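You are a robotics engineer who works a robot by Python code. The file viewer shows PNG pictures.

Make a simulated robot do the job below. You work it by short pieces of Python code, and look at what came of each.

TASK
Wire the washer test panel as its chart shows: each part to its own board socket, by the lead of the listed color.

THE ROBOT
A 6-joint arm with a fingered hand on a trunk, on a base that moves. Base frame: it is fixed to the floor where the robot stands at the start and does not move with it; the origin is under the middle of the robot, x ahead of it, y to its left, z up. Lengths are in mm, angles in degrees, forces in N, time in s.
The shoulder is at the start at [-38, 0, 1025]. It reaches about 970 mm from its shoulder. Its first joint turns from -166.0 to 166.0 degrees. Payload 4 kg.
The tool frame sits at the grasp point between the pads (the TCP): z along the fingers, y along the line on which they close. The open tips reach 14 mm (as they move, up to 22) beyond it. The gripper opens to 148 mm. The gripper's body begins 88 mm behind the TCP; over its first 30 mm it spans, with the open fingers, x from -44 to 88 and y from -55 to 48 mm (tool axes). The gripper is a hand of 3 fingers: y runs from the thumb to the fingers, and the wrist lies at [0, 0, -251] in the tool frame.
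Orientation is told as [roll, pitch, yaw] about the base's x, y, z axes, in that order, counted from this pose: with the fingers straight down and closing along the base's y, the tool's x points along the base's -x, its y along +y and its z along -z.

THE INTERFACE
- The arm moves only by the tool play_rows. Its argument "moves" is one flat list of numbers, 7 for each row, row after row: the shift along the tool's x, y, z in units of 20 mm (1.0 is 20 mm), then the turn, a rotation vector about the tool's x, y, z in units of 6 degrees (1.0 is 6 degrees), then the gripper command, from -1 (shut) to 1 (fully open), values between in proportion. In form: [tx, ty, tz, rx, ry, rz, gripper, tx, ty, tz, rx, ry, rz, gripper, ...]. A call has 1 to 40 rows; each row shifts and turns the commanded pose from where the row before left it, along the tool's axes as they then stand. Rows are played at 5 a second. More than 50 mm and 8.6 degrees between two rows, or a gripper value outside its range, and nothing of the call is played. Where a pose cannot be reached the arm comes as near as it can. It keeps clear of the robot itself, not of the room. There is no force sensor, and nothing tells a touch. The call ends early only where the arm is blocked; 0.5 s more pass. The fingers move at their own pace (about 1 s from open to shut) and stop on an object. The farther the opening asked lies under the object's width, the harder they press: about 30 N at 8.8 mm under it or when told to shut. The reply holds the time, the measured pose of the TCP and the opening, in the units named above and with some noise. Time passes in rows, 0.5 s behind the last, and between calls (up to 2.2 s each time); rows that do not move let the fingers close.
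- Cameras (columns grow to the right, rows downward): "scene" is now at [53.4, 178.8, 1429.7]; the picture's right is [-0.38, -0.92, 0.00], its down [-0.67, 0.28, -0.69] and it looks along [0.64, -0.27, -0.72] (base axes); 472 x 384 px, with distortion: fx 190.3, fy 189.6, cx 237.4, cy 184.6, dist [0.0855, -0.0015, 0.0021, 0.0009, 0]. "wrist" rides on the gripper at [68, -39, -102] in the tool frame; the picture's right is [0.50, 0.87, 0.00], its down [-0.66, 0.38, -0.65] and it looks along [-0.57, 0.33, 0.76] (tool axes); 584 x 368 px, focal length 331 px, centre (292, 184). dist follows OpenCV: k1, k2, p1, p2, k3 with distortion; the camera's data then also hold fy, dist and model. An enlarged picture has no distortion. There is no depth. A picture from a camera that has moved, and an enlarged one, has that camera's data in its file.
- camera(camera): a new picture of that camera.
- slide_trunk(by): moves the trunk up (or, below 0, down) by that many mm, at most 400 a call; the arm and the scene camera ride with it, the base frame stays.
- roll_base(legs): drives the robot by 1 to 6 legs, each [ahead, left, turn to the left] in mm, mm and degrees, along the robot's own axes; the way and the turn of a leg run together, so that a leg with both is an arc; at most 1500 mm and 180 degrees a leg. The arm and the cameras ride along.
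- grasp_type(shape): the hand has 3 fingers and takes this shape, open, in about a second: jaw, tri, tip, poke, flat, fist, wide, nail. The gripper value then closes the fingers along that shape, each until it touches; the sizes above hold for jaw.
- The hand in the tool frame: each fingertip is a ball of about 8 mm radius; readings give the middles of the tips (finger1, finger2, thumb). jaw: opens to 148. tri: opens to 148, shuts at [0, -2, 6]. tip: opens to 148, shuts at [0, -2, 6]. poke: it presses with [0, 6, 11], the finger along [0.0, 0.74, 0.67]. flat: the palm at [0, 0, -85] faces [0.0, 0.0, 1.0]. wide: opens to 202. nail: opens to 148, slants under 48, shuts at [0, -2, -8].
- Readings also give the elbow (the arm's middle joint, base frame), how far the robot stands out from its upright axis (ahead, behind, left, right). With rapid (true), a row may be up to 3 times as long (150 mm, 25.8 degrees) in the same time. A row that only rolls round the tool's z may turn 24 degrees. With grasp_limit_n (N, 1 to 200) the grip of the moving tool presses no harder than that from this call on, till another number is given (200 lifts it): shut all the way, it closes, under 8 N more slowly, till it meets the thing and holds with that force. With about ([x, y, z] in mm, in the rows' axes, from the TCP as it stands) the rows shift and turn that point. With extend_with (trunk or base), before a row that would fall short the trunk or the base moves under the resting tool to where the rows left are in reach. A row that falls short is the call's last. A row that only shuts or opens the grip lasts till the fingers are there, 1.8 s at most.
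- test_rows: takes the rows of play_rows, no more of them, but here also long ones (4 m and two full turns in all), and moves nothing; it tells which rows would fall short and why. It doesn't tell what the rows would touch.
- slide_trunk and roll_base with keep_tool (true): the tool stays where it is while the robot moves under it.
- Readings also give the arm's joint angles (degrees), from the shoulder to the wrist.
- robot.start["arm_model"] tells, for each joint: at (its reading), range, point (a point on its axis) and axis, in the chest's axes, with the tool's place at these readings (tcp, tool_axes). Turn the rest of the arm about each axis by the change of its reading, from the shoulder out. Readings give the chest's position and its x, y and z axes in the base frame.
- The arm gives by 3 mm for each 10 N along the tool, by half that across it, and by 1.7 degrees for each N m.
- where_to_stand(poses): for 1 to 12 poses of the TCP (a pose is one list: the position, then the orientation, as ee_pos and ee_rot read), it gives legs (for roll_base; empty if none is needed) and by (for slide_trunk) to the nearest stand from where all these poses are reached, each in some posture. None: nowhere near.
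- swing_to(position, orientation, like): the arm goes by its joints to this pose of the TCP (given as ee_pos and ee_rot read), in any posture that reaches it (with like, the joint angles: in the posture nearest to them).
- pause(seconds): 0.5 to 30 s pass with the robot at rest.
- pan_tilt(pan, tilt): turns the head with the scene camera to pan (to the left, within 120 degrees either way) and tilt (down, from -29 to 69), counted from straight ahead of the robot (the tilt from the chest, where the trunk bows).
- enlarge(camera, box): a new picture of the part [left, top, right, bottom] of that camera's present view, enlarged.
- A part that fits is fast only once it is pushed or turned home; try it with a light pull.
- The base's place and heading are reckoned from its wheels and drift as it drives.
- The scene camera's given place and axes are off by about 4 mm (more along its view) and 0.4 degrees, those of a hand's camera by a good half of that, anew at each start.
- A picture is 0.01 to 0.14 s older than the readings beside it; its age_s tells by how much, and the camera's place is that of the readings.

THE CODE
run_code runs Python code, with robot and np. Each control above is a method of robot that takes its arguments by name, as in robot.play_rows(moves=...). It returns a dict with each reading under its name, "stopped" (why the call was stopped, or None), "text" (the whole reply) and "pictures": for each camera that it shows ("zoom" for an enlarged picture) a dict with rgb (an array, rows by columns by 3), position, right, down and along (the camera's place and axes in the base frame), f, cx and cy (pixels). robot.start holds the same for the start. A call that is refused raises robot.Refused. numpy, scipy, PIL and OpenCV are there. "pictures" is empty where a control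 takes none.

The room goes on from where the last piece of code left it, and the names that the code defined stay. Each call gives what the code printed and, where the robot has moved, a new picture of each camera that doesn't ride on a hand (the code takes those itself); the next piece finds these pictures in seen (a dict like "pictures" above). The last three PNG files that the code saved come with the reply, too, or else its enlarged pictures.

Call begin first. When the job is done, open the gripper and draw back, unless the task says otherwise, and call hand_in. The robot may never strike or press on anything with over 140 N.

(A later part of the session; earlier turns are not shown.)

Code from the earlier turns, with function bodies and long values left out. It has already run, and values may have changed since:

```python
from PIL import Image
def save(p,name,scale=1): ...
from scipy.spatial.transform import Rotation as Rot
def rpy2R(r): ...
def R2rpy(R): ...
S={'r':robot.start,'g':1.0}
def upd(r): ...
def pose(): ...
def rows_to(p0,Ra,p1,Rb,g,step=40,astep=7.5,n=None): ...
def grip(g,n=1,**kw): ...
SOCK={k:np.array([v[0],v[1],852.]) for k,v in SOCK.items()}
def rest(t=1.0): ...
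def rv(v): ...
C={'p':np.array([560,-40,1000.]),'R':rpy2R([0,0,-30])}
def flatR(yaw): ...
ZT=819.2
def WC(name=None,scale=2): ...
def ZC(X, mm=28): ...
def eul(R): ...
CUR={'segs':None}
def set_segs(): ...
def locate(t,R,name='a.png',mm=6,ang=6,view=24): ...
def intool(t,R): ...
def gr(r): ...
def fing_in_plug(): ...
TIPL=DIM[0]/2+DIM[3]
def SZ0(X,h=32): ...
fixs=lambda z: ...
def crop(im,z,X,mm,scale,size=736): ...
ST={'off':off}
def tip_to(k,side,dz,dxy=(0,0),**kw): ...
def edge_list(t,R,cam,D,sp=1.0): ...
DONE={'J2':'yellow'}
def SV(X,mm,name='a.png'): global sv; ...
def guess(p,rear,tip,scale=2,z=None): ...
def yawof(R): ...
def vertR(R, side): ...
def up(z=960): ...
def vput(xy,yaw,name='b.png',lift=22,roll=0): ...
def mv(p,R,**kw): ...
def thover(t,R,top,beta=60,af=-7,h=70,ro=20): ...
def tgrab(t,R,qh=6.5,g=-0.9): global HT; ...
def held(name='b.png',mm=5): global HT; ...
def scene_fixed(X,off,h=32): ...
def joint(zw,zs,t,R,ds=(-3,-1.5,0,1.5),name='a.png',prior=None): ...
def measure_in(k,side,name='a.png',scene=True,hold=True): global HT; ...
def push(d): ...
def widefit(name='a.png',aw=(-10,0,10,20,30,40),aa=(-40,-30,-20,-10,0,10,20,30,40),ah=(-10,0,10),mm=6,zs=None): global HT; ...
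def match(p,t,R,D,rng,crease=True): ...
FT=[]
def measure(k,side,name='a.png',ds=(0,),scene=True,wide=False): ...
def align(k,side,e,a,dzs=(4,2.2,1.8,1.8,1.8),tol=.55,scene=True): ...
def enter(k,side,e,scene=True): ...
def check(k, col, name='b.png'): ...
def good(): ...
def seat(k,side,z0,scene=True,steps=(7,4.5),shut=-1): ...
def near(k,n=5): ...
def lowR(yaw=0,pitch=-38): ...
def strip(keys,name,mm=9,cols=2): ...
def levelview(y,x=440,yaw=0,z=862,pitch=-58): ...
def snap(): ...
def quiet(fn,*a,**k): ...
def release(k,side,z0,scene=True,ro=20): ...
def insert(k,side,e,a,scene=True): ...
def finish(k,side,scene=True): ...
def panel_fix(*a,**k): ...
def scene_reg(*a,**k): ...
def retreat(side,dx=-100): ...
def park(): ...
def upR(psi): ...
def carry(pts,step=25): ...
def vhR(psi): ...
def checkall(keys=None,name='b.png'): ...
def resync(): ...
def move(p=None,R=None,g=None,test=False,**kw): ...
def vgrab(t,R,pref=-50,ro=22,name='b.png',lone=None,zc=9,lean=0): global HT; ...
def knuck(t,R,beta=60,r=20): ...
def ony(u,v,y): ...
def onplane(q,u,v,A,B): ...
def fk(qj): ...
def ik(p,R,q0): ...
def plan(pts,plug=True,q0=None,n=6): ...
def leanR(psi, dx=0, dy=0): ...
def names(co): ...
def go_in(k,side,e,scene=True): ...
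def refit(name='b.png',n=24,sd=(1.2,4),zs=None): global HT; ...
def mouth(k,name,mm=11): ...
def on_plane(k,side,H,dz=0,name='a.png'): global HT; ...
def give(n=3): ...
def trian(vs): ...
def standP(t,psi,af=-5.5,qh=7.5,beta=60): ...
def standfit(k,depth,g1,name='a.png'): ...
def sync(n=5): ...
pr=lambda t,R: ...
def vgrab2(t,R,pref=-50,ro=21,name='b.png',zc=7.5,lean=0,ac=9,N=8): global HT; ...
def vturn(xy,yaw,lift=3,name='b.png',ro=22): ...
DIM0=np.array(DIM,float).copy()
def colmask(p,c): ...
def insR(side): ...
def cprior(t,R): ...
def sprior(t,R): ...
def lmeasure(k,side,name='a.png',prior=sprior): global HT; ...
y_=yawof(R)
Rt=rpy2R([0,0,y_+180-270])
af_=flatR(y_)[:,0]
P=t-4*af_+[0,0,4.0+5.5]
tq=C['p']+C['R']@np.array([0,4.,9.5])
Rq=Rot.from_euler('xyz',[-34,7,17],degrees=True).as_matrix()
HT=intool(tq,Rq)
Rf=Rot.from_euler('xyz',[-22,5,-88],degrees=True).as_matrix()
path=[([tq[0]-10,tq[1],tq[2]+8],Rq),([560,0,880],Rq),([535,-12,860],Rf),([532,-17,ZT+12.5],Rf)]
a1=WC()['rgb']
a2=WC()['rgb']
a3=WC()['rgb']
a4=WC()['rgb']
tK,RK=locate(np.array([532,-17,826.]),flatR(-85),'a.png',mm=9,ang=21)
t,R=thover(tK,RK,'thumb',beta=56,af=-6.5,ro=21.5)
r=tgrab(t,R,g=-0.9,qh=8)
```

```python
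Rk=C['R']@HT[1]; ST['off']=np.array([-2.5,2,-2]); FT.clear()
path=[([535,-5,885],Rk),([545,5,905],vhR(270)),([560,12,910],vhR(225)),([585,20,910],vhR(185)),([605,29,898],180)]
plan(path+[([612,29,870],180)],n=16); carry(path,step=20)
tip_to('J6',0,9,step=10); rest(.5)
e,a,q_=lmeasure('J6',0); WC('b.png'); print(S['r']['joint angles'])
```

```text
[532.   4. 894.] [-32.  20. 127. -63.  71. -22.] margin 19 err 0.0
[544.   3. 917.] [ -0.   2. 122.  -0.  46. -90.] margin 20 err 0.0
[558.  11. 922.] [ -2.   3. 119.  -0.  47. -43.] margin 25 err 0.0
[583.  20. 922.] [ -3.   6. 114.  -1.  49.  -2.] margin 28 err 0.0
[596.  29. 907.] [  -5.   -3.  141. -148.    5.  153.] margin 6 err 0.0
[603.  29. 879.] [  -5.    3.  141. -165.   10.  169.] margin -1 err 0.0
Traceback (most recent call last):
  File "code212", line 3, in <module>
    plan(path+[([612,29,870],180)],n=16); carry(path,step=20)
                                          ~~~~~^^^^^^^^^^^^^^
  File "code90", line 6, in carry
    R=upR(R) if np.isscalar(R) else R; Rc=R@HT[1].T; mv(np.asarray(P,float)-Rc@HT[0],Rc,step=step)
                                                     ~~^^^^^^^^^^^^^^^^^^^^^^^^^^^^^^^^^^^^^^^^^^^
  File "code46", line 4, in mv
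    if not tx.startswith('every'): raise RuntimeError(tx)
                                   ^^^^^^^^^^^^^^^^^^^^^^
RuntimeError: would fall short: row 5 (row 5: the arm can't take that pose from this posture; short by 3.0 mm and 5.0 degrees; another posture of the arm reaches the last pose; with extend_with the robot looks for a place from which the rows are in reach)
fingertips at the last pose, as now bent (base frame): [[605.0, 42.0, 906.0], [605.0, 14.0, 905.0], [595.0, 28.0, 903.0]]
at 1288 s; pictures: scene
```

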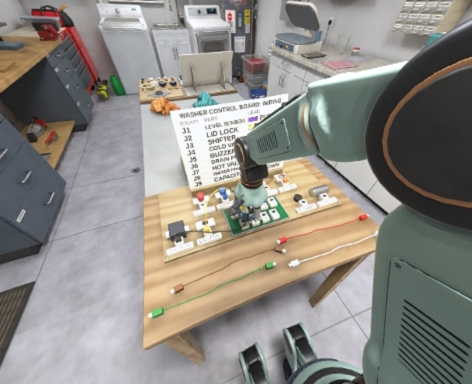

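```python
def testpath(pts,step=15,astep=5):
    p0,Ra=C['p'],C['R']; rows=[]
    for P,R in pts:
        R=upR(R) if np.isscalar(R) else R; Rc=R@HT[1].T; P=np.asarray(P,float)-Rc@HT[0]; rows+=rows_to(p0,Ra,P,Rc,S['g'],step,astep); p0,Ra=P,Rc
    print(len(rows),robot.test_rows(moves=[float(x) for r_ in rows for x in r_])['text'][:300])
print(S['r']['joint angles'],C['p'])
for yy in (-4,-2,0,2):
    path=[([590,yy,905],vhR(180)),([596,yy,888],180),([606,29,886],180),([612,29,870],180)]
    testpath(path)
plan([([590,0,905],vhR(180)),([596,0,888],180),([606,29,886],180),([612,29,870],180)],n=16)
```

```text
[-3.0, 6.1, 0.0, 114.1, -1.2, 49.0, -1.3] [582.83  20.34 922.17]
15 would fall short: row 10, 11, 12, 13 (row 10: the arm can't take that pose from this posture; short by 2.0 mm and 4.0 degrees; another posture of the arm reaches the last pose; with extend_with the robot looks for a place from which the rows are in reach)
fingertips at the last pose, as now bent (ba
15 would fall short: row 10, 11, 12, 13 (row 10: the arm can't take that pose from this posture; short by 3.0 mm and 4.0 degrees; another posture of the arm reaches the last pose; with extend_with the robot looks for a place from which the rows are in reach)
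fingertips at the last pose, as now bent (ba
15 would fall short: row 10, 11, 12, 13 (row 10: the arm can't take that pose from this posture; short by 3.0 mm and 4.0 degrees; another posture of the arm reaches the last pose; with extend_with the robot looks for a place from which the rows are in reach)
fingertips at the last pose, as now bent (ba
14 would fall short: row 10, 11, 12 (row 10: the arm can't take that pose from this posture; short by 3.0 mm and 4.0 degrees; another posture of the arm reaches the last pose; with extend_with the robot looks for a place from which the rows are in reach)
fingertips at the last pose, as now bent (base f
[588.   1. 917.] [ -0.   7. 114.  -0.  48.  -0.] margin 33 err 0.0
[587.   0. 897.] [  1.  -2. 143. -12.  -7.  13.] margin 4 err 0.0
[597.  29. 895.] [ -5.  -1. 142.  22.  -7. -17.] margin 4 err 0.0
[603.  29. 879.] [ -5.   3. 141.  15. -10. -11.] margin 5 err 0.0
at 1288 s; pictures: scene
```

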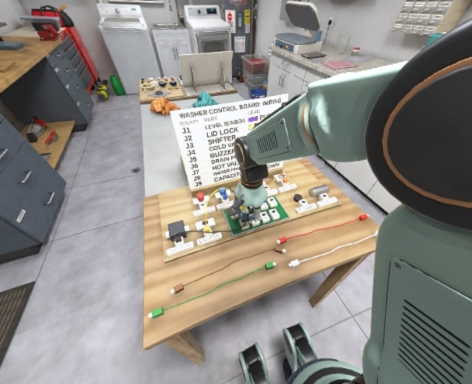

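```python
Rn=rv([0,np.radians(11),0])@upR(180)
carry([([592,0,905],vhR(180)),([596,0,897],Rn)],step=15); print(S['r']['joint angles'])
Rc=upR(180)@HT[1].T; Pc=np.array([597,0,895.])-Rc@HT[0]
qj,er=ik(Pc,Rc,[0,-2,0,143,0,-6,0]); print(qj.round(0),er)
for s in (.25,.5,.75): print(fk(np.array(S['r']['joint angles'])*(1-s)+qj*s)[0].round(0))
r=upd(robot.swing_to(position=[float(x) for x in Pc],orientation=[float(x) for x in R2rpy(Rc)],like=[float(x) for x in qj])); C['p'],C['R']=Pc,Rc
rest(.5); print(r['stopped'],S['r']['joint angles'],pose()[0]-Pc)
testpath([([606,29,888],180),([615,27,880],180),([615,27,862],180)]); WC('b.png');
```

```text
[0.7, -2.2, 0.0, 134.1, 4.8, 13.1, -4.6]
[  1.  -3.   0. 143. -16.  -6.  16.] 3.908747391529373e-12
[590.  -6. 907.]
[591.  -7. 905.]
[590.  -5. 904.]
None [0.6, -3.3, 0.0, 142.9, -13.6, -5.3, 13.9] [0.73 0.73 0.84]
6 every row is in reach
fingertips at the last pose, as now bent (base frame): [[612.0, 41.0, 868.0], [613.0, 13.0, 868.0], [603.0, 27.0, 866.0]]
at 1292 s; pictures: scene, b.png
```

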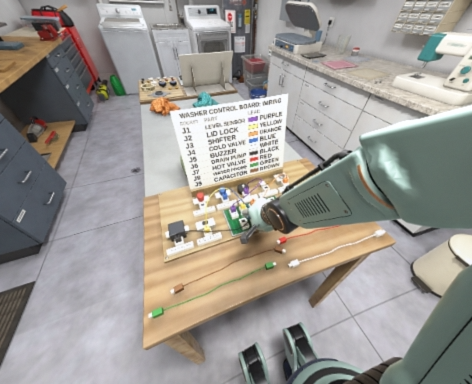

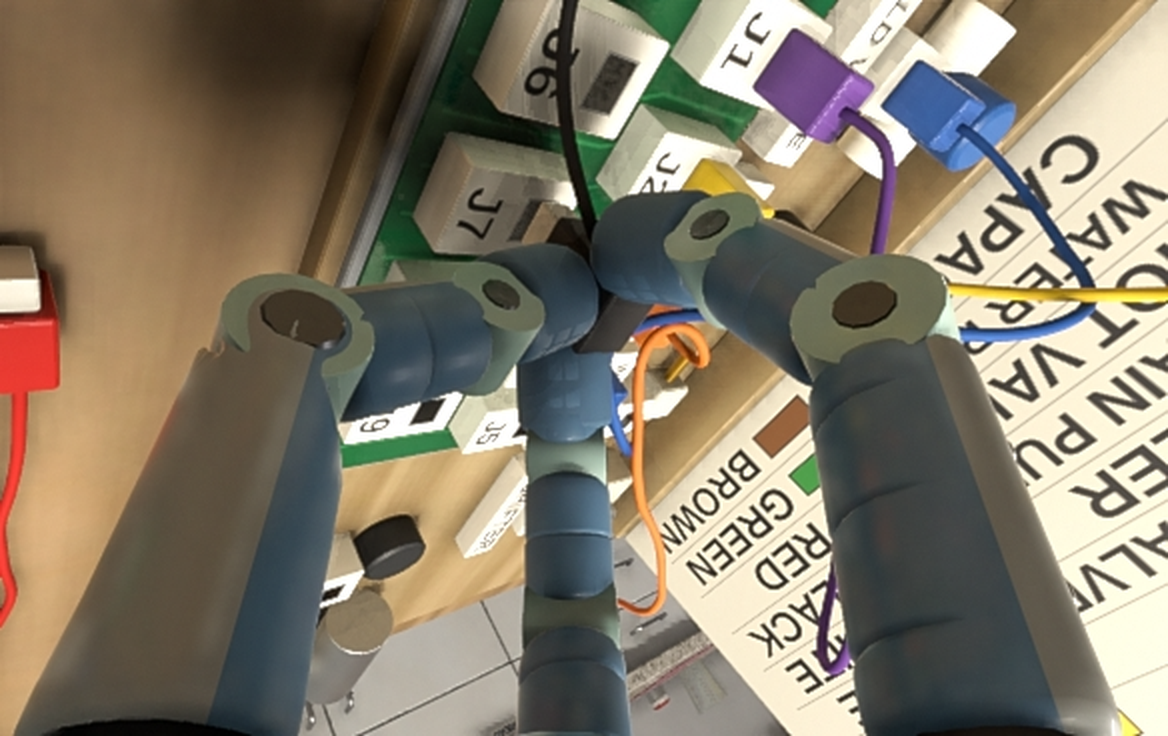

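```python
ST['off']=np.zeros(3); carry([([608,27,892],180)],step=10); tip_to('J6',0,11,step=6); rest(.5); FT.clear()
t,R=widefit('b.png',aw=(-20,-10,0,10,20),aa=(-15,0,15),ah=(-10,0,10),mm=5); print(np.degrees(Rot.from_matrix(R@insR(0).T).as_rotvec()))
e,a,q_=lmeasure('J6',0)
```

```text
[(0.73, 37, [37]), (0.73, 37, [37]), (0.73, 37, [37]), (0.71, 37, [37]), (0.69, 36, [36]), (0.52, 30, [30]), (0.51, 30, [30]), (0.52, 28, [28]), (0.49, 29, [29]), (0.34, 20, [20])]
[-0.46  2.65 13.32] lean 34.7 [[-6.0, -14.8, 3.2], [-6.3, 13.5, 2.9], [-4.9, -0.9, 13.0]] [-0.3  -0.21 90.21]
[-0.06 -0.32  0.21]
  off [-0.2  0.1 -0.2] {'J6': 37, 'J5': 56} TIP [ 1.16  0.2  10.86] TILT [-0.37 -0.93 -0.7 ] (0.73, 38, [38]) [[-5.7, -14.3, 2.9], [-5.9, 13.9, 2.1], [-4.7, -0.3, 12.4]] [[14.4, 3.1, 6.8], [-13.8, 4.1, 6.3], [0.4, -5.2, 1.9]]
at 1295 s; pictures: scene, b.png, a.png
```

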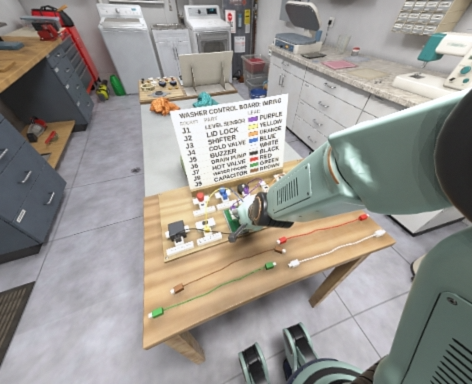

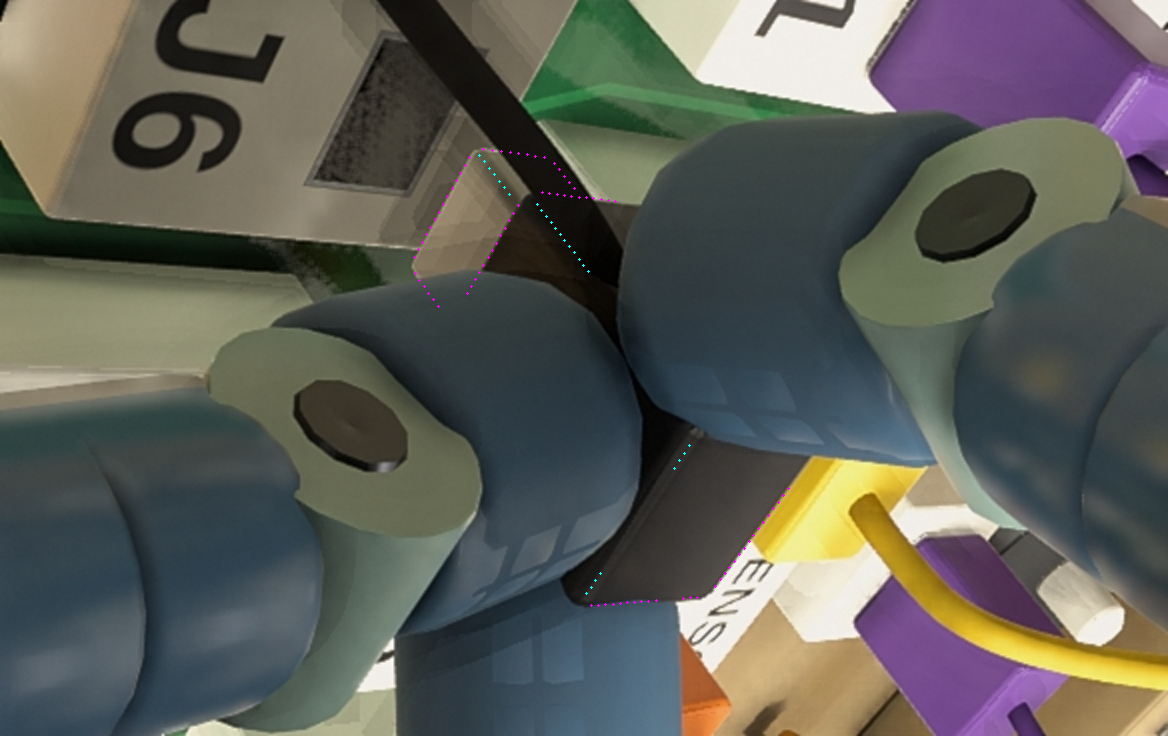

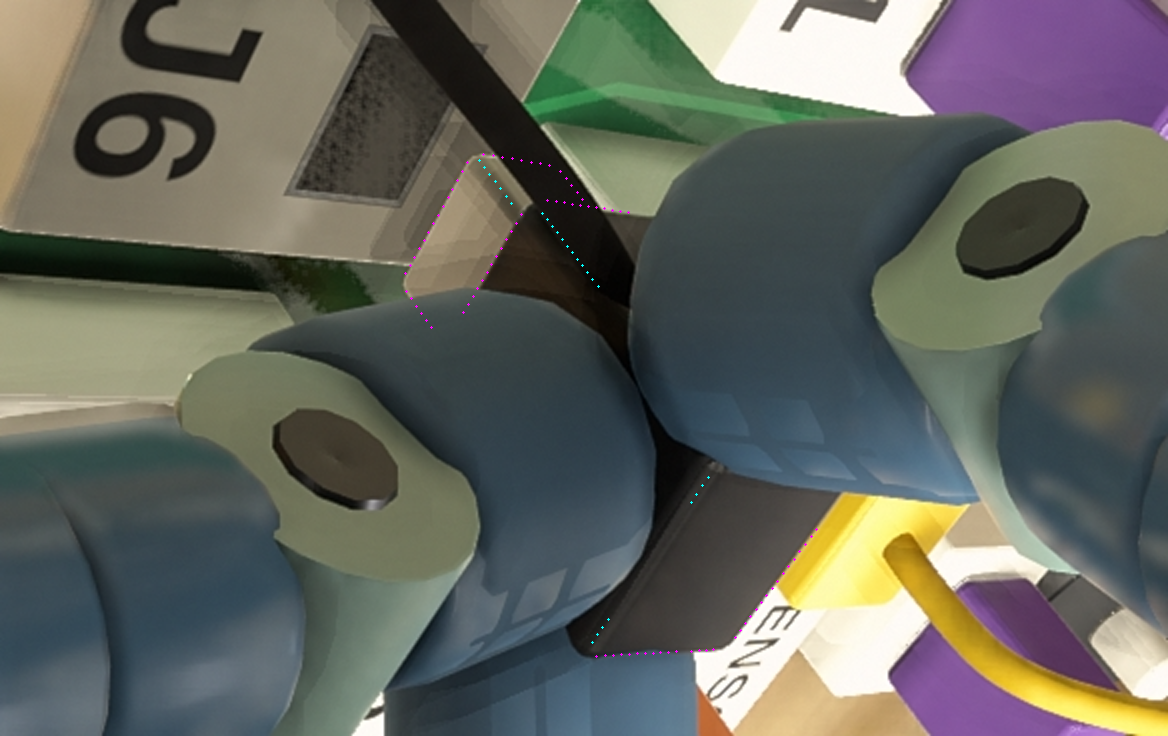

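```python
move(C['p']+[-e[0],-e[1],5-e[2]],n=3); rest(.5); e,a,q_=lmeasure('J6',0,'c.png')
assert q_[0]>.5 and np.abs(a).max()<4 and np.abs(e[:2]).max()<2
move(C['p']+[-.8*e[0],-.8*e[1],2-e[2]],n=2); rest(.5); e,a,q_=lmeasure('J6',0)
zz=ZC(SOCK['J6']+ST['off']+[0,0,3],14); save(zz,'b.png',2)
```

```text
off [-0.7 -0.4 -0.1] {'J6': 22, 'J9': 18, 'J5': 56} TIP [0.48 0.1  4.86] TILT [-1.04 -0.89 -0.95] (0.71, 37, [37]) [[-6.0, -14.3, 3.0], [-5.8, 13.9, 2.2], [-4.8, -0.3, 12.5]] [[14.4, 3.1, 6.8], [-13.8, 4.1, 6.3], [0.4, -5.2, 1.9]]
  off [-0.1  0.5 -0.1] {'J6': 20, 'J9': 30, 'J5': 56} TIP [-0.38 -0.94  1.97] TILT [-1.33 -0.85 -1.36] (0.69, 36, [36]) [[-6.1, -14.3, 3.2], [-5.7, 13.9, 2.1], [-4.8, -0.2, 12.5]] [[14.4, 3.1, 6.8], [-13.8, 4.1, 6.3], [0.4, -5.2, 1.9]]
at 1297 s; pictures: scene, c.png, a.png, b.png
```

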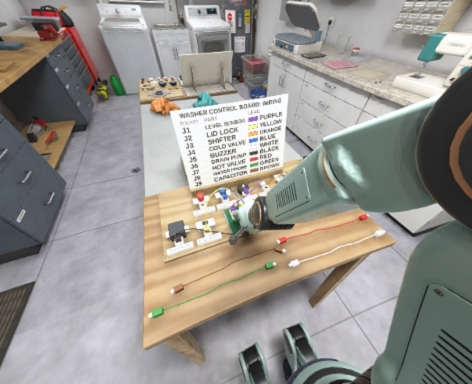

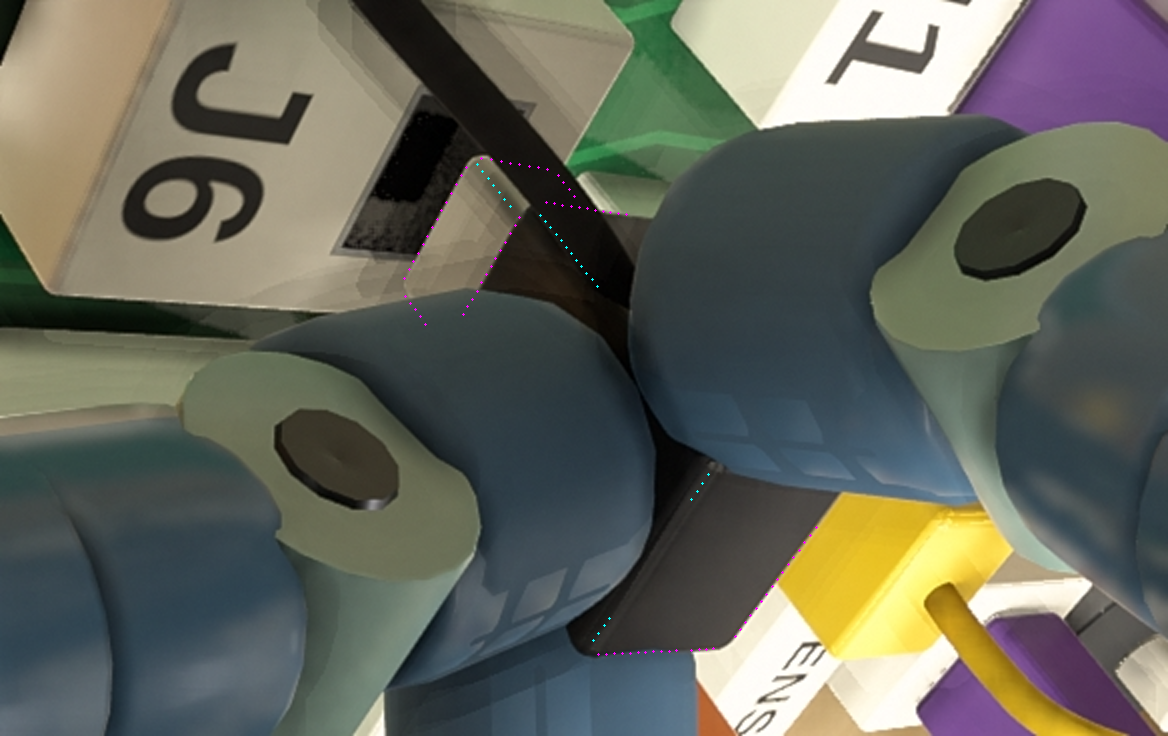

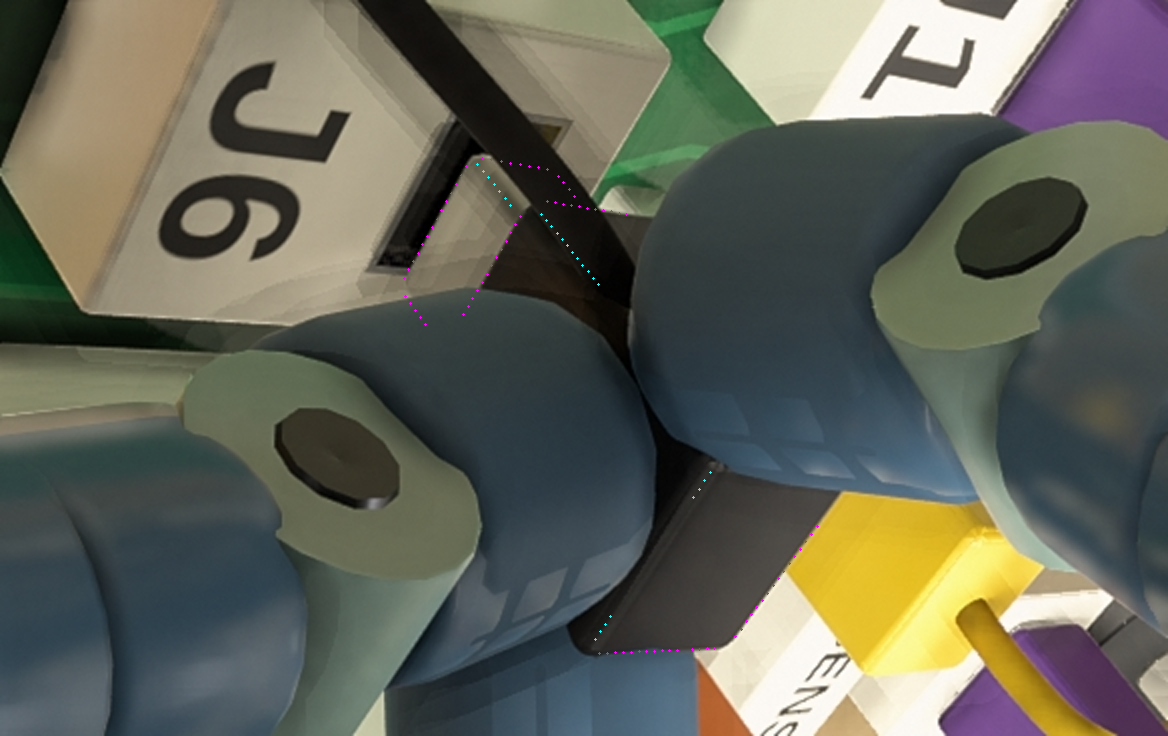

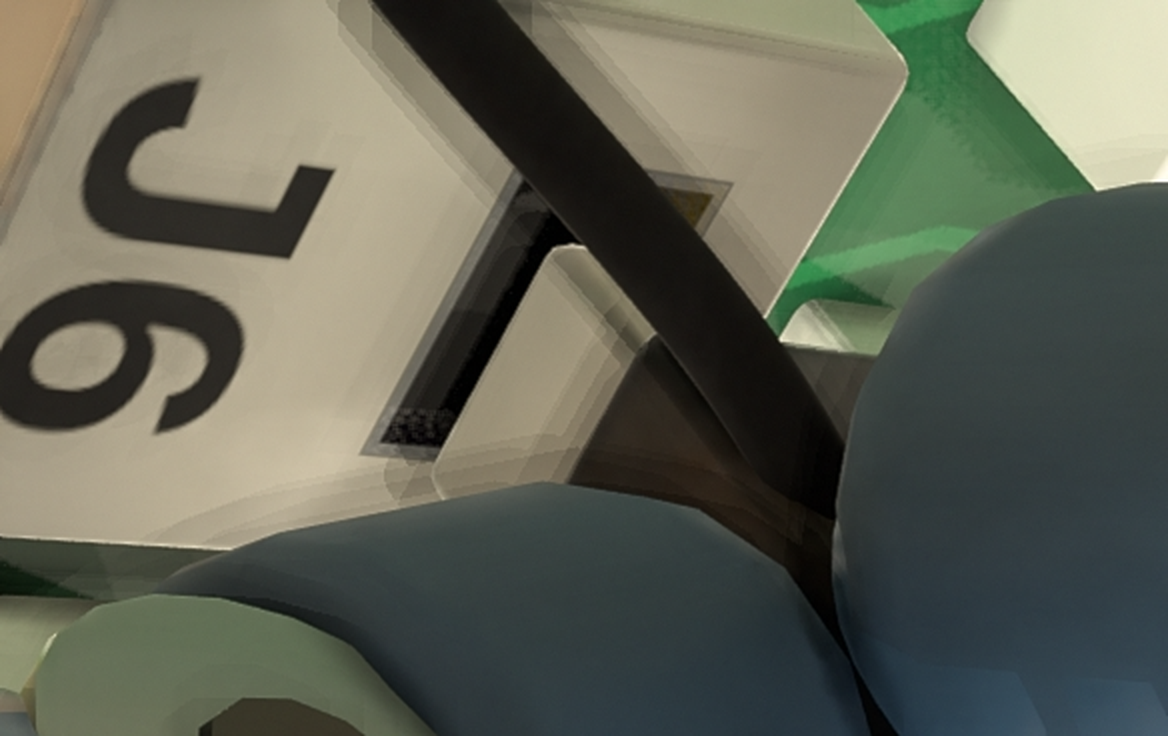

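```python
move(C['p']+[.3,.75,0]); rest(.5); e,a,q_=lmeasure('J6',0); ims_=[]
move(C['p']+[-.6*e[0],-.6*e[1],0])
for d in (1.8,1.5,1.5,1.2):
    move(C['p']+[0,0,-d],n=2); rest(.5); ims_.append(mouth('J6',0,12)); print(S['r']['fingertips'],(pose()[0]-C['p']).round(1))
Image.fromarray(np.vstack([np.hstack(ims_[:2]),np.hstack(ims_[2:])])).save('b.png'); e,a,q_=lmeasure('J6',0)
```

```text
off [-0.4  1.   1.2] {'J6': 15, 'J9': 30, 'J5': 56} TIP [ 0.15 -0.28  0.84] TILT [-0.47 -1.14 -0.32] (0.69, 36, [36]) [[-5.7, -14.3, 2.7], [-5.9, 13.9, 2.2], [-4.8, -0.4, 12.4]] [[14.4, 3.1, 6.8], [-13.8, 4.1, 6.3], [0.4, -5.2, 1.9]]
[[14.4, 3.1, 6.8], [-13.8, 4.1, 6.3], [0.4, -5.2, 1.9]] [-0.9 -1.1 -0.7]
[[14.4, 3.1, 6.8], [-13.8, 4.1, 6.3], [0.4, -5.2, 1.9]] [-0.7 -0.5 -0.3]
[[14.4, 3.1, 6.8], [-13.8, 4.1, 6.3], [0.4, -5.2, 1.9]] [-0.6 -0.5  1.4]
[[14.4, 3.1, 6.8], [-13.8, 4.1, 6.3], [0.4, -5.2, 1.9]] [-0.8 -0.7  2.1]
  off [ 0.1  0.6 -0.9] {'J8': 27, 'J9': 43, 'J5': 56} TIP [ 0.01 -0.02 -2.69] TILT [-1.04 -2.11 -0.76] (0.83, 29, [29]) [[-5.6, -14.4, 2.9], [-5.4, 13.8, 2.1], [-4.6, -0.3, 12.5]] [[14.4, 3.1, 6.8], [-13.8, 4.1, 6.3], [0.4, -5.2, 1.9]]
at 1303 s; pictures: scene, b.png, a.png
```

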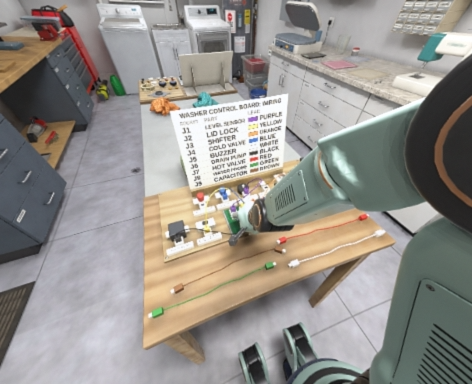

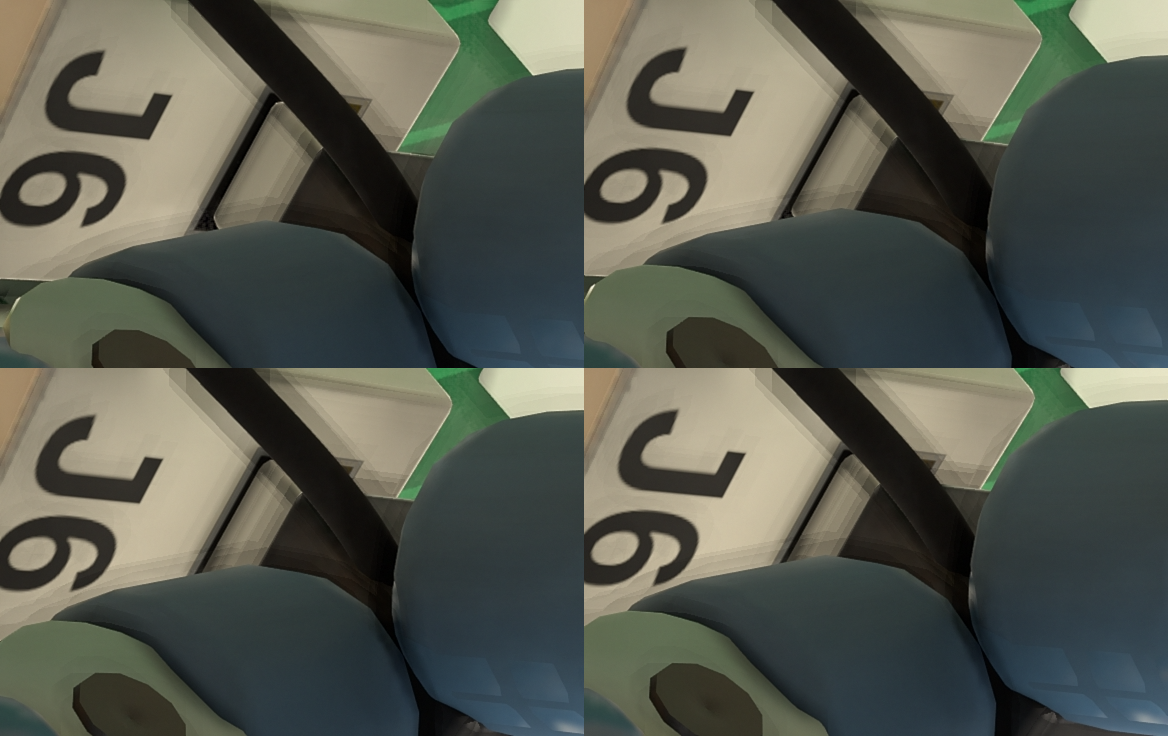

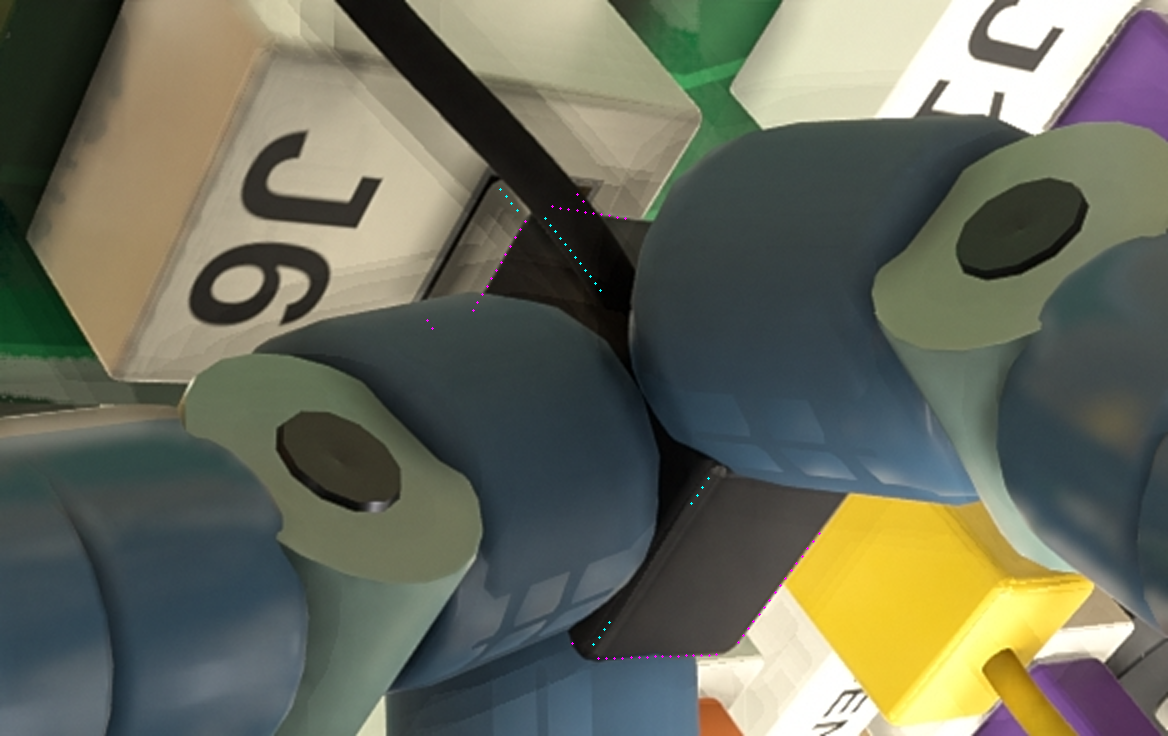

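```python
move(C['p']+[.4,0,-2.5],n=3); rest(.5); e=measure_in('J6',0,'a.png',scene=False); print((pose()[0]-C['p']).round(1))
d=np.clip(.3-ST['off'][2],0,4); tp=C['p']+C['R']@HT[0]+[0,0,d]; Rp=C['R']@HT[1]; move(C['p']+[0,0,d],n=2); ST['off'][2]+=d
a1=WC()['rgb']; grip(gr(23)); rest(1); a2=WC()['rgb']; print(S['r']['fingertips'],fing_in_plug())
Image.fromarray(np.vstack([a1,a2])).resize((876,1104),Image.BICUBIC).save('b.png'); e=measure_in('J6',0,'c.png',scene=False)
```

```text
off [-0.7  0.9 -2.3] {'J6': 13, 'J8': 16, 'J9': 39, 'J5': 56} IN [ 0.02 -0.06 -3.8 ] TILT [-0.19  0.62  0.13] (0.76, 29, [29]) [[-5.2, -14.5, 2.8], [-5.4, 13.7, 2.4], [-5.0, 0.0, 12.9]]
[-0.3 -0.2  2.5]
[[20.1, 12.0, 6.8], [-19.6, 10.7, 5.9], [0.6, -23.0, 7.0]] [[-10.5, -20.1, -4.5], [-9.5, 19.6, -2.7], [10.5, -1.3, 23.9]]
  off [-0.5  0.3  0. ] {'J7': 55, 'J8': 56, 'J9': 56, 'J5': 56, 'buzz': 45} IN [ 0.22 -0.07 -3.75] TILT [-0.09  1.62  0.5 ] (0.95, 79, [79]) [[-10.8, -20.7, -3.7], [-9.8, 19.0, -1.6], [10.7, -2.0, 24.5]]
at 1307 s; pictures: scene, a.png, b.png, c.png
```

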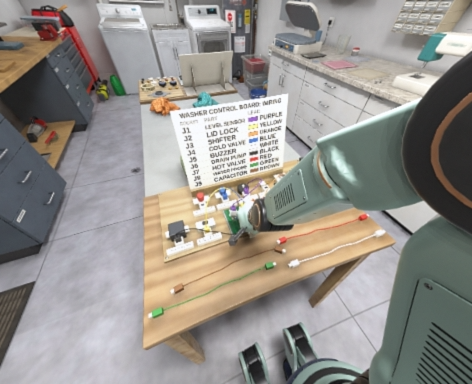

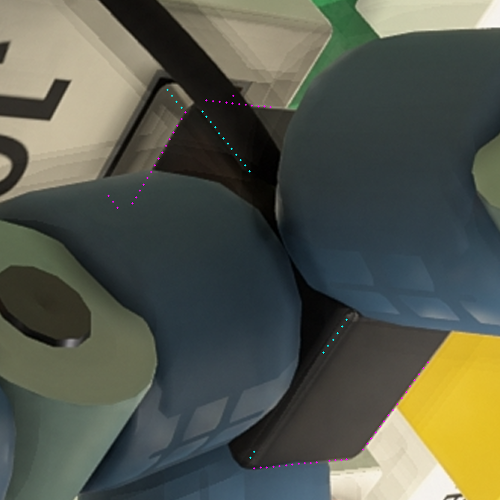

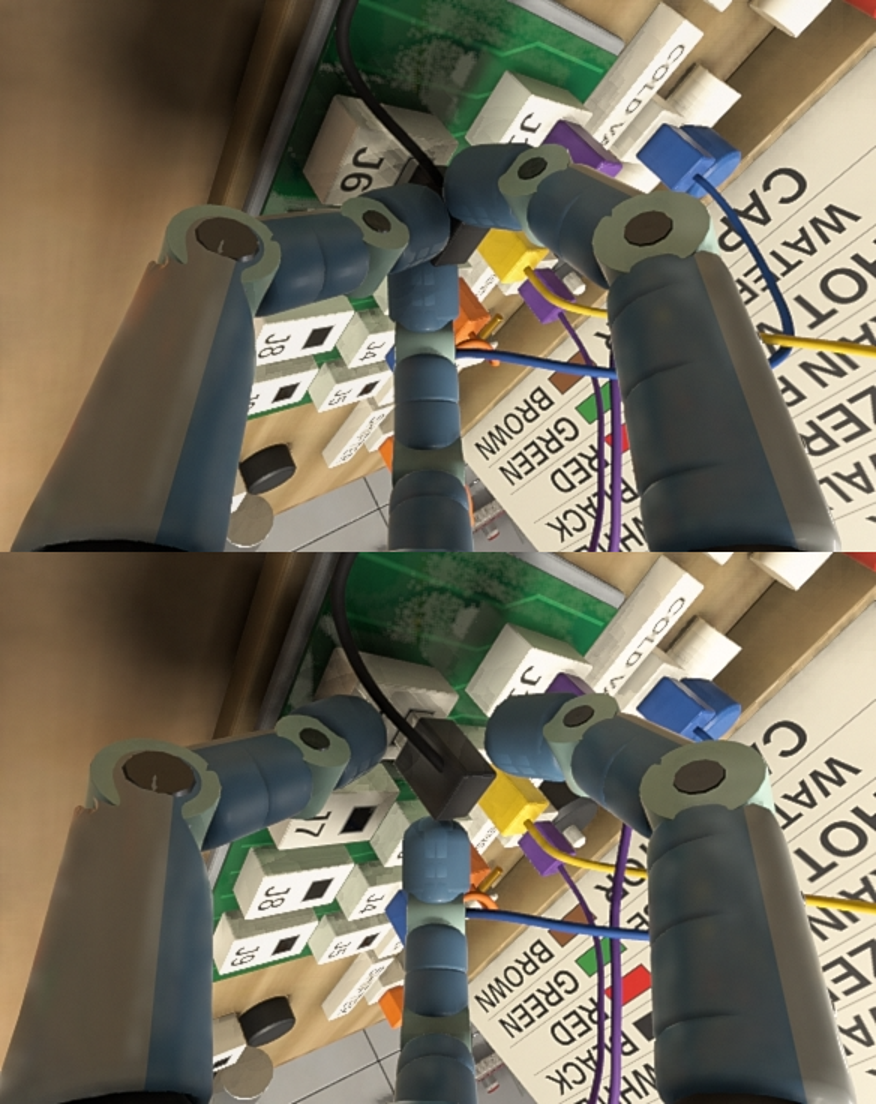

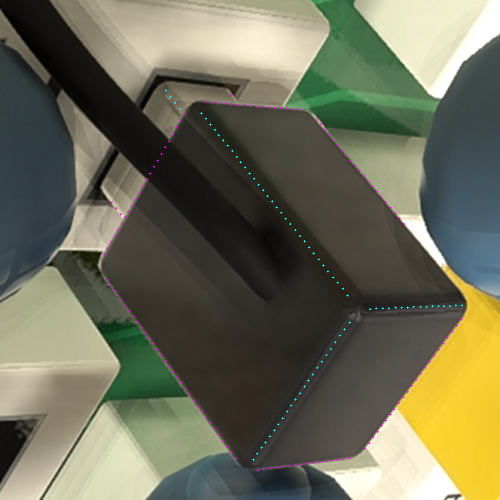

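```python
move(C['p']+[0,0,26],step=6); rest(.5)
X=SOCK['J6']; ztop=X[2]+TIPL+12.05-3.8
Pc=np.array([X[0]-4,X[1],ztop+45]); Rc=rpy2R([0,0,-90]); q0=np.array(S['r']['joint angles']); qj,er=ik(Pc,Rc,[-3,10,0,112,0,45,0]); print(q0,qj.round(0),er)
for s in (0,.25,.5,.75,1):
    p_,R_=fk(q0*(1-s)+qj*s); print((p_+np.array(S['r']['fingertips'])@R_.T-[X[0],X[1],ztop]).round(0).tolist())
```

```text
[ -5.1  -1.6   0.  139.8  35.5  -4.7 -31.1] [ -4.   9.   0. 108.  -1.  52.   4.] 1.6625946208464427e-13
[[3.0, 23.0, 24.0], [1.0, -17.0, 23.0], [-26.0, 4.0, 3.0]]
[[14.0, 52.0, 24.0], [14.0, 12.0, 20.0], [-16.0, 33.0, 5.0]]
[[15.0, 61.0, 25.0], [17.0, 22.0, 19.0], [-16.0, 41.0, 11.0]]
[[12.0, 50.0, 28.0], [13.0, 10.0, 25.0], [-21.0, 29.0, 20.0]]
[[8.0, 20.0, 38.0], [7.0, -20.0, 39.0], [-27.0, 1.0, 38.0]]
at 1309 s; pictures: scene
```

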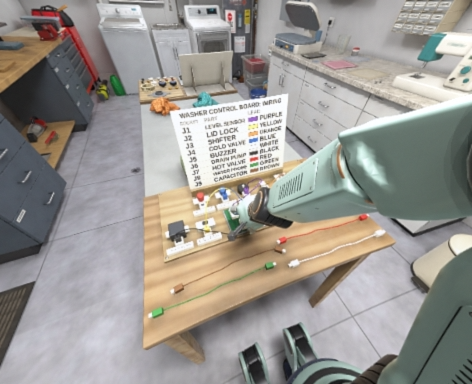

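```python
def swing(Pc,Rc,like):
    qj,er=ik(Pc,Rc,like); r=upd(robot.swing_to(position=[float(x) for x in Pc],orientation=[float(x) for x in R2rpy(Rc)],like=[float(x) for x in qj])); C['p'],C['R']=np.array(Pc,float),Rc
    rest(.5); print(r['stopped'],S['r']['joint angles'],(pose()[0]-Pc).round(1))
swing(Pc,Rc,qj); move([X[0],X[1],ztop+30],step=6); rest(.5)
def topfit(k,depth,side=1,name='a.png'):
    global HT
    set_segs(); CUR['plug']=(SOCK[k]+[0,0,TIPL+depth],insR(side)); ST['off']=panel_fix([j for j in near(k,8) if j!=k],np.zeros(3),ref=k)
    HT=intool(SOCK[k]+ST['off']+[0,0,TIPL+depth],insR(side)); return measure_in(k,side,name,scene=False)
e=topfit('J6',-3.8,0); WC('b.png');
```

```text
None [-3.6, 8.9, 0.0, 108.7, -0.9, 51.4, 3.9] [-0.6 -0.7 -1. ]
  off [ 0.7  0.6 -0.4] {'J7': 34, 'J8': 56, 'J9': 48, 'J5': 28, 'probe': 26, 'buzz': 56}   off [ 0.7  0.6 -0.4] {'J7': 34, 'J8': 56, 'J9': 48, 'J5': 27, 'probe': 26, 'buzz': 56} IN [-0.01 -0.06 -4.21] TILT [0.22 1.84 0.62] (0.92, 81, [81]) [[-36.3, -19.7, -9.7], [-37.3, 20.0, -7.9], [-35.1, -0.6, 25.5]]
at 1313 s; pictures: scene, a.png, b.png
```

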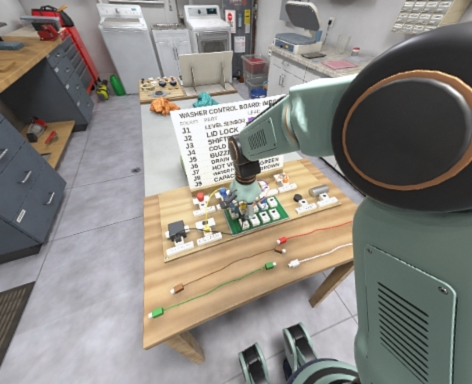

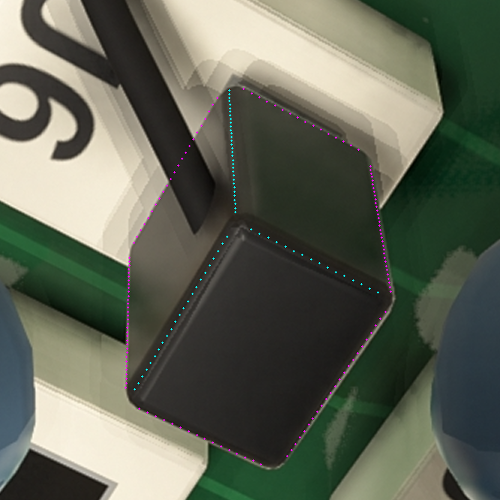

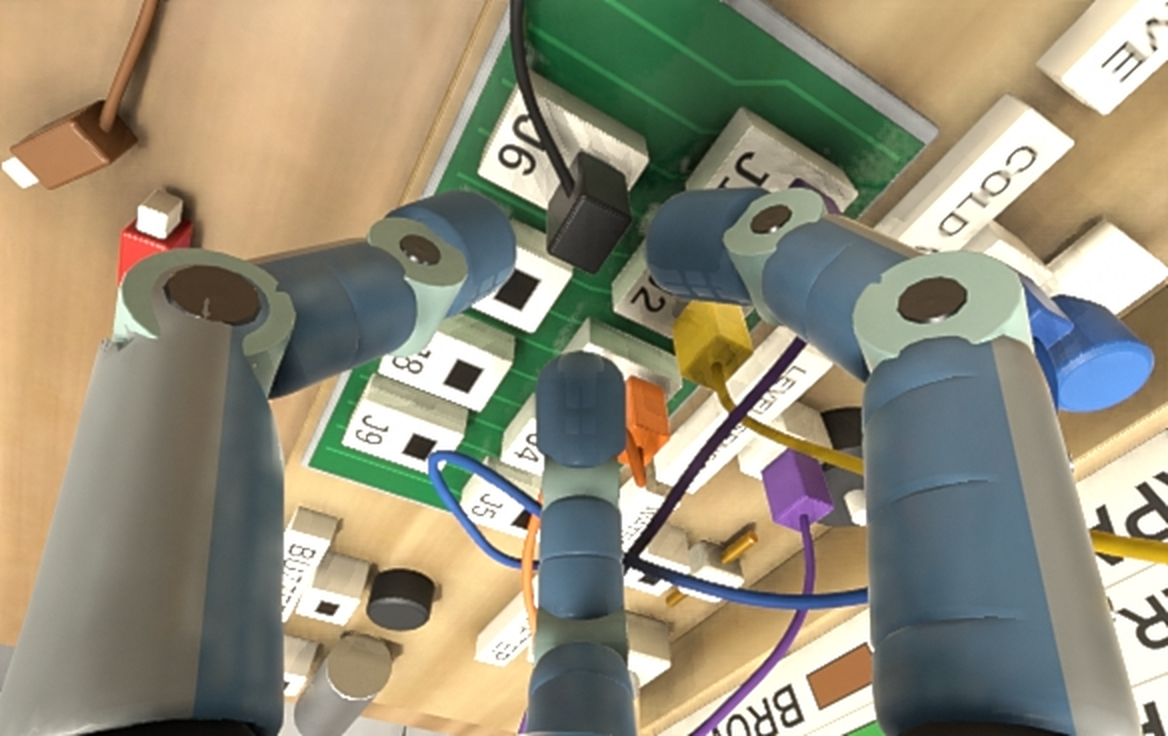

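```python
def toppush(k,depth,dxy=(0,0),gmax=6,name='a.png'):
    X=SOCK[k]+ST['off']; top=X[2]+TIPL+12.05+depth
    move([X[0]+dxy[0],X[1]+dxy[1],top+16],step=5); grip(-1,grasp_limit_n=7); rest(.5); set_segs(); CUR['plug']=None
    ks=[j for j in near(k,8) if j!=k]; ST['off']=o0=panel_fix(ks,ST['off'],ref=k); r0=pose()[0]-C['p']; z0=C['p'][2]; ims=[mouth(k,0,20)]; print(S['r']['fingertips'])
    for d in (4,3,3,2,1.5,1.5,1.5):
        move(C['p']+[0,0,-d],n=2); rest(.5); ST['off']=panel_fix(ks,ST['off']+[0,0,-.4*d],ref=k); gv=o0[2]-ST['off'][2]; g2=(pose()[0]-C['p']-r0)[2]
        print('cmd %.1f give %.1f (reading %.1f) travel %.1f'%(z0-C['p'][2],gv,g2,z0-C['p'][2]-gv)); ims.append(mouth(k,0,20))
        if .6*gv+.4*g2>gmax: break
    ims=[ims[0]]+ims[-3:]; ims+= [ims[0]*0]*(4-len(ims)); Image.fromarray(np.vstack([np.hstack(ims[:2]),np.hstack(ims[2:])])).save(name)
    move(C['p']+[0,0,gv],n=3); ST['off']=o0; grip(gr(21),grasp_limit_n=200); rest(.5); print(S['r']['fingertips'])
toppush('J6',-4.1,dxy=(1.2,0)); tp=C['p']+C['R']@HT[0]
move(C['p']+[0,0,14],step=5); rest(.5); DONE['J6']='black'; e=topfit('J6',-9.3,0,'b.png')
```

```text
off [ 0.2  0.5 -1.6] {'J8': 17, 'J9': 56, 'J5': 34, 'probe': 31} [[6.9, 4.0, 8.3], [-5.8, 5.3, 8.1], [1.0, -5.7, 8.1]]
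  off [ 0.1  1.1 -3.9] {'J8': 20, 'J9': 56, 'J5': 32, 'probe': 33} cmd 4.0 give 2.3 (reading 3.1) travel 1.7
  off [-0.3  0.3 -4.4] {'J8': 26, 'J9': 54, 'J5': 30, 'probe': 35} cmd 7.0 give 2.9 (reading 4.5) travel 4.1
  off [-0.3  0.1 -6.3] {'J8': 25, 'J9': 47, 'J5': 31, 'probe': 35} cmd 10.0 give 4.7 (reading 4.9) travel 5.3
  off [-0.2  0.3 -8. ] {'J8': 26, 'J9': 47, 'J5': 32, 'probe': 34} cmd 12.0 give 6.4 (reading 6.6) travel 5.6
[[19.0, 10.4, 6.4], [-18.4, 10.2, 5.4], [0.2, -20.8, 6.2]]
  off [ 0.2 -0.3 -0.3] {'J7': 24, 'J8': 56, 'J9': 56, 'J5': 28, 'probe': 42, 'buzz': 56}   off [ 0.2 -0.3 -0.4] {'J7': 24, 'J8': 56, 'J9': 56, 'J5': 28, 'probe': 42, 'buzz': 56} IN [-0.17  0.13 -9.73] TILT [0.46 2.44 0.14] (0.95, 77, [77]) [[-35.9, -20.2, -9.9], [-37.2, 17.2, -9.6], [-35.0, -1.5, 21.3]]
at 1325 s; pictures: scene, a.png, b.png
```

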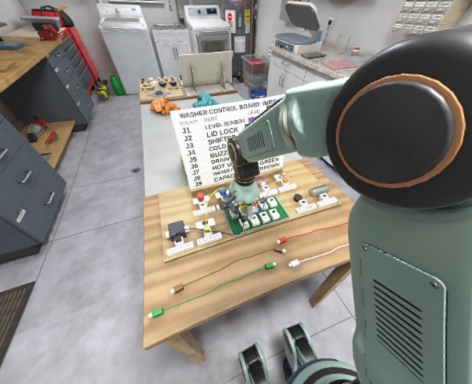

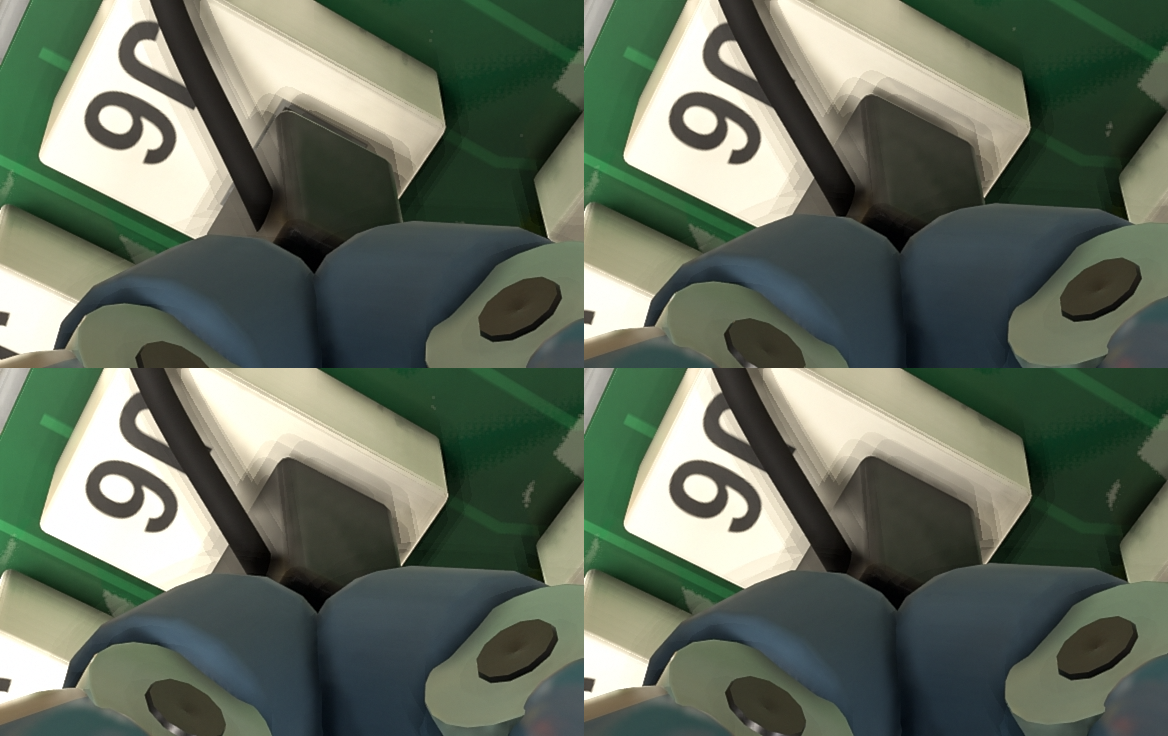

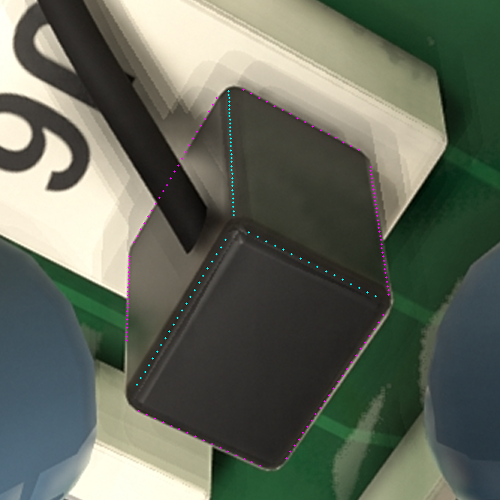

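```python
move(C['p']+[-10,0,20],step=10); move(C['p']+[-70,0,30],step=20); mv([500,-100,1010],[0,0,-60]); park()
DIM=DIM0.copy()
checkall(None,'b.png'); SV([560,-60,850],230,'a.png');
```

```text
J2 depth [ 0.01  0.02 -9.78] [-0.15  0.03 -0.08] (0.86, 64, [64])
lid depth [ 0.02 -0.05 -8.81] [-0.51 -0.15 -0.32] (0.67, 59, [59])
J1 depth [ 0.04  0.01 -9.15] [-0.19 -0.32 -0.08] (0.61, 54, [54])
level depth [ 0.02  0.01 -8.96] [-0.1  -0.09 -0.11] (0.8, 70, [70])
J3 depth [ 0.03  0.01 -9.41] [-0.5  -0.07 -0.1 ] (0.7, 62, [62])
shift depth [ 0.04  0.01 -9.34] [-0.46  0.    0.02] (0.76, 67, [67])
J4 depth [ 0.01 -0.02 -9.02] [ 0.36 -0.47  0.12] (0.45, 40, [40])
cold depth [ 0.03  0.02 -9.29] [-0.13 -0.25  0.01] (0.62, 55, [55])
drain depth [ 0.02 -0.   -8.89] [0.77 0.03 0.28] (0.68, 60, [60])
J6 depth [ 0.03  0.06 -8.32] [-0.59  0.26 -0.13] (0.73, 64, [64])
at 1331 s; pictures: scene, b.png, a.png
```

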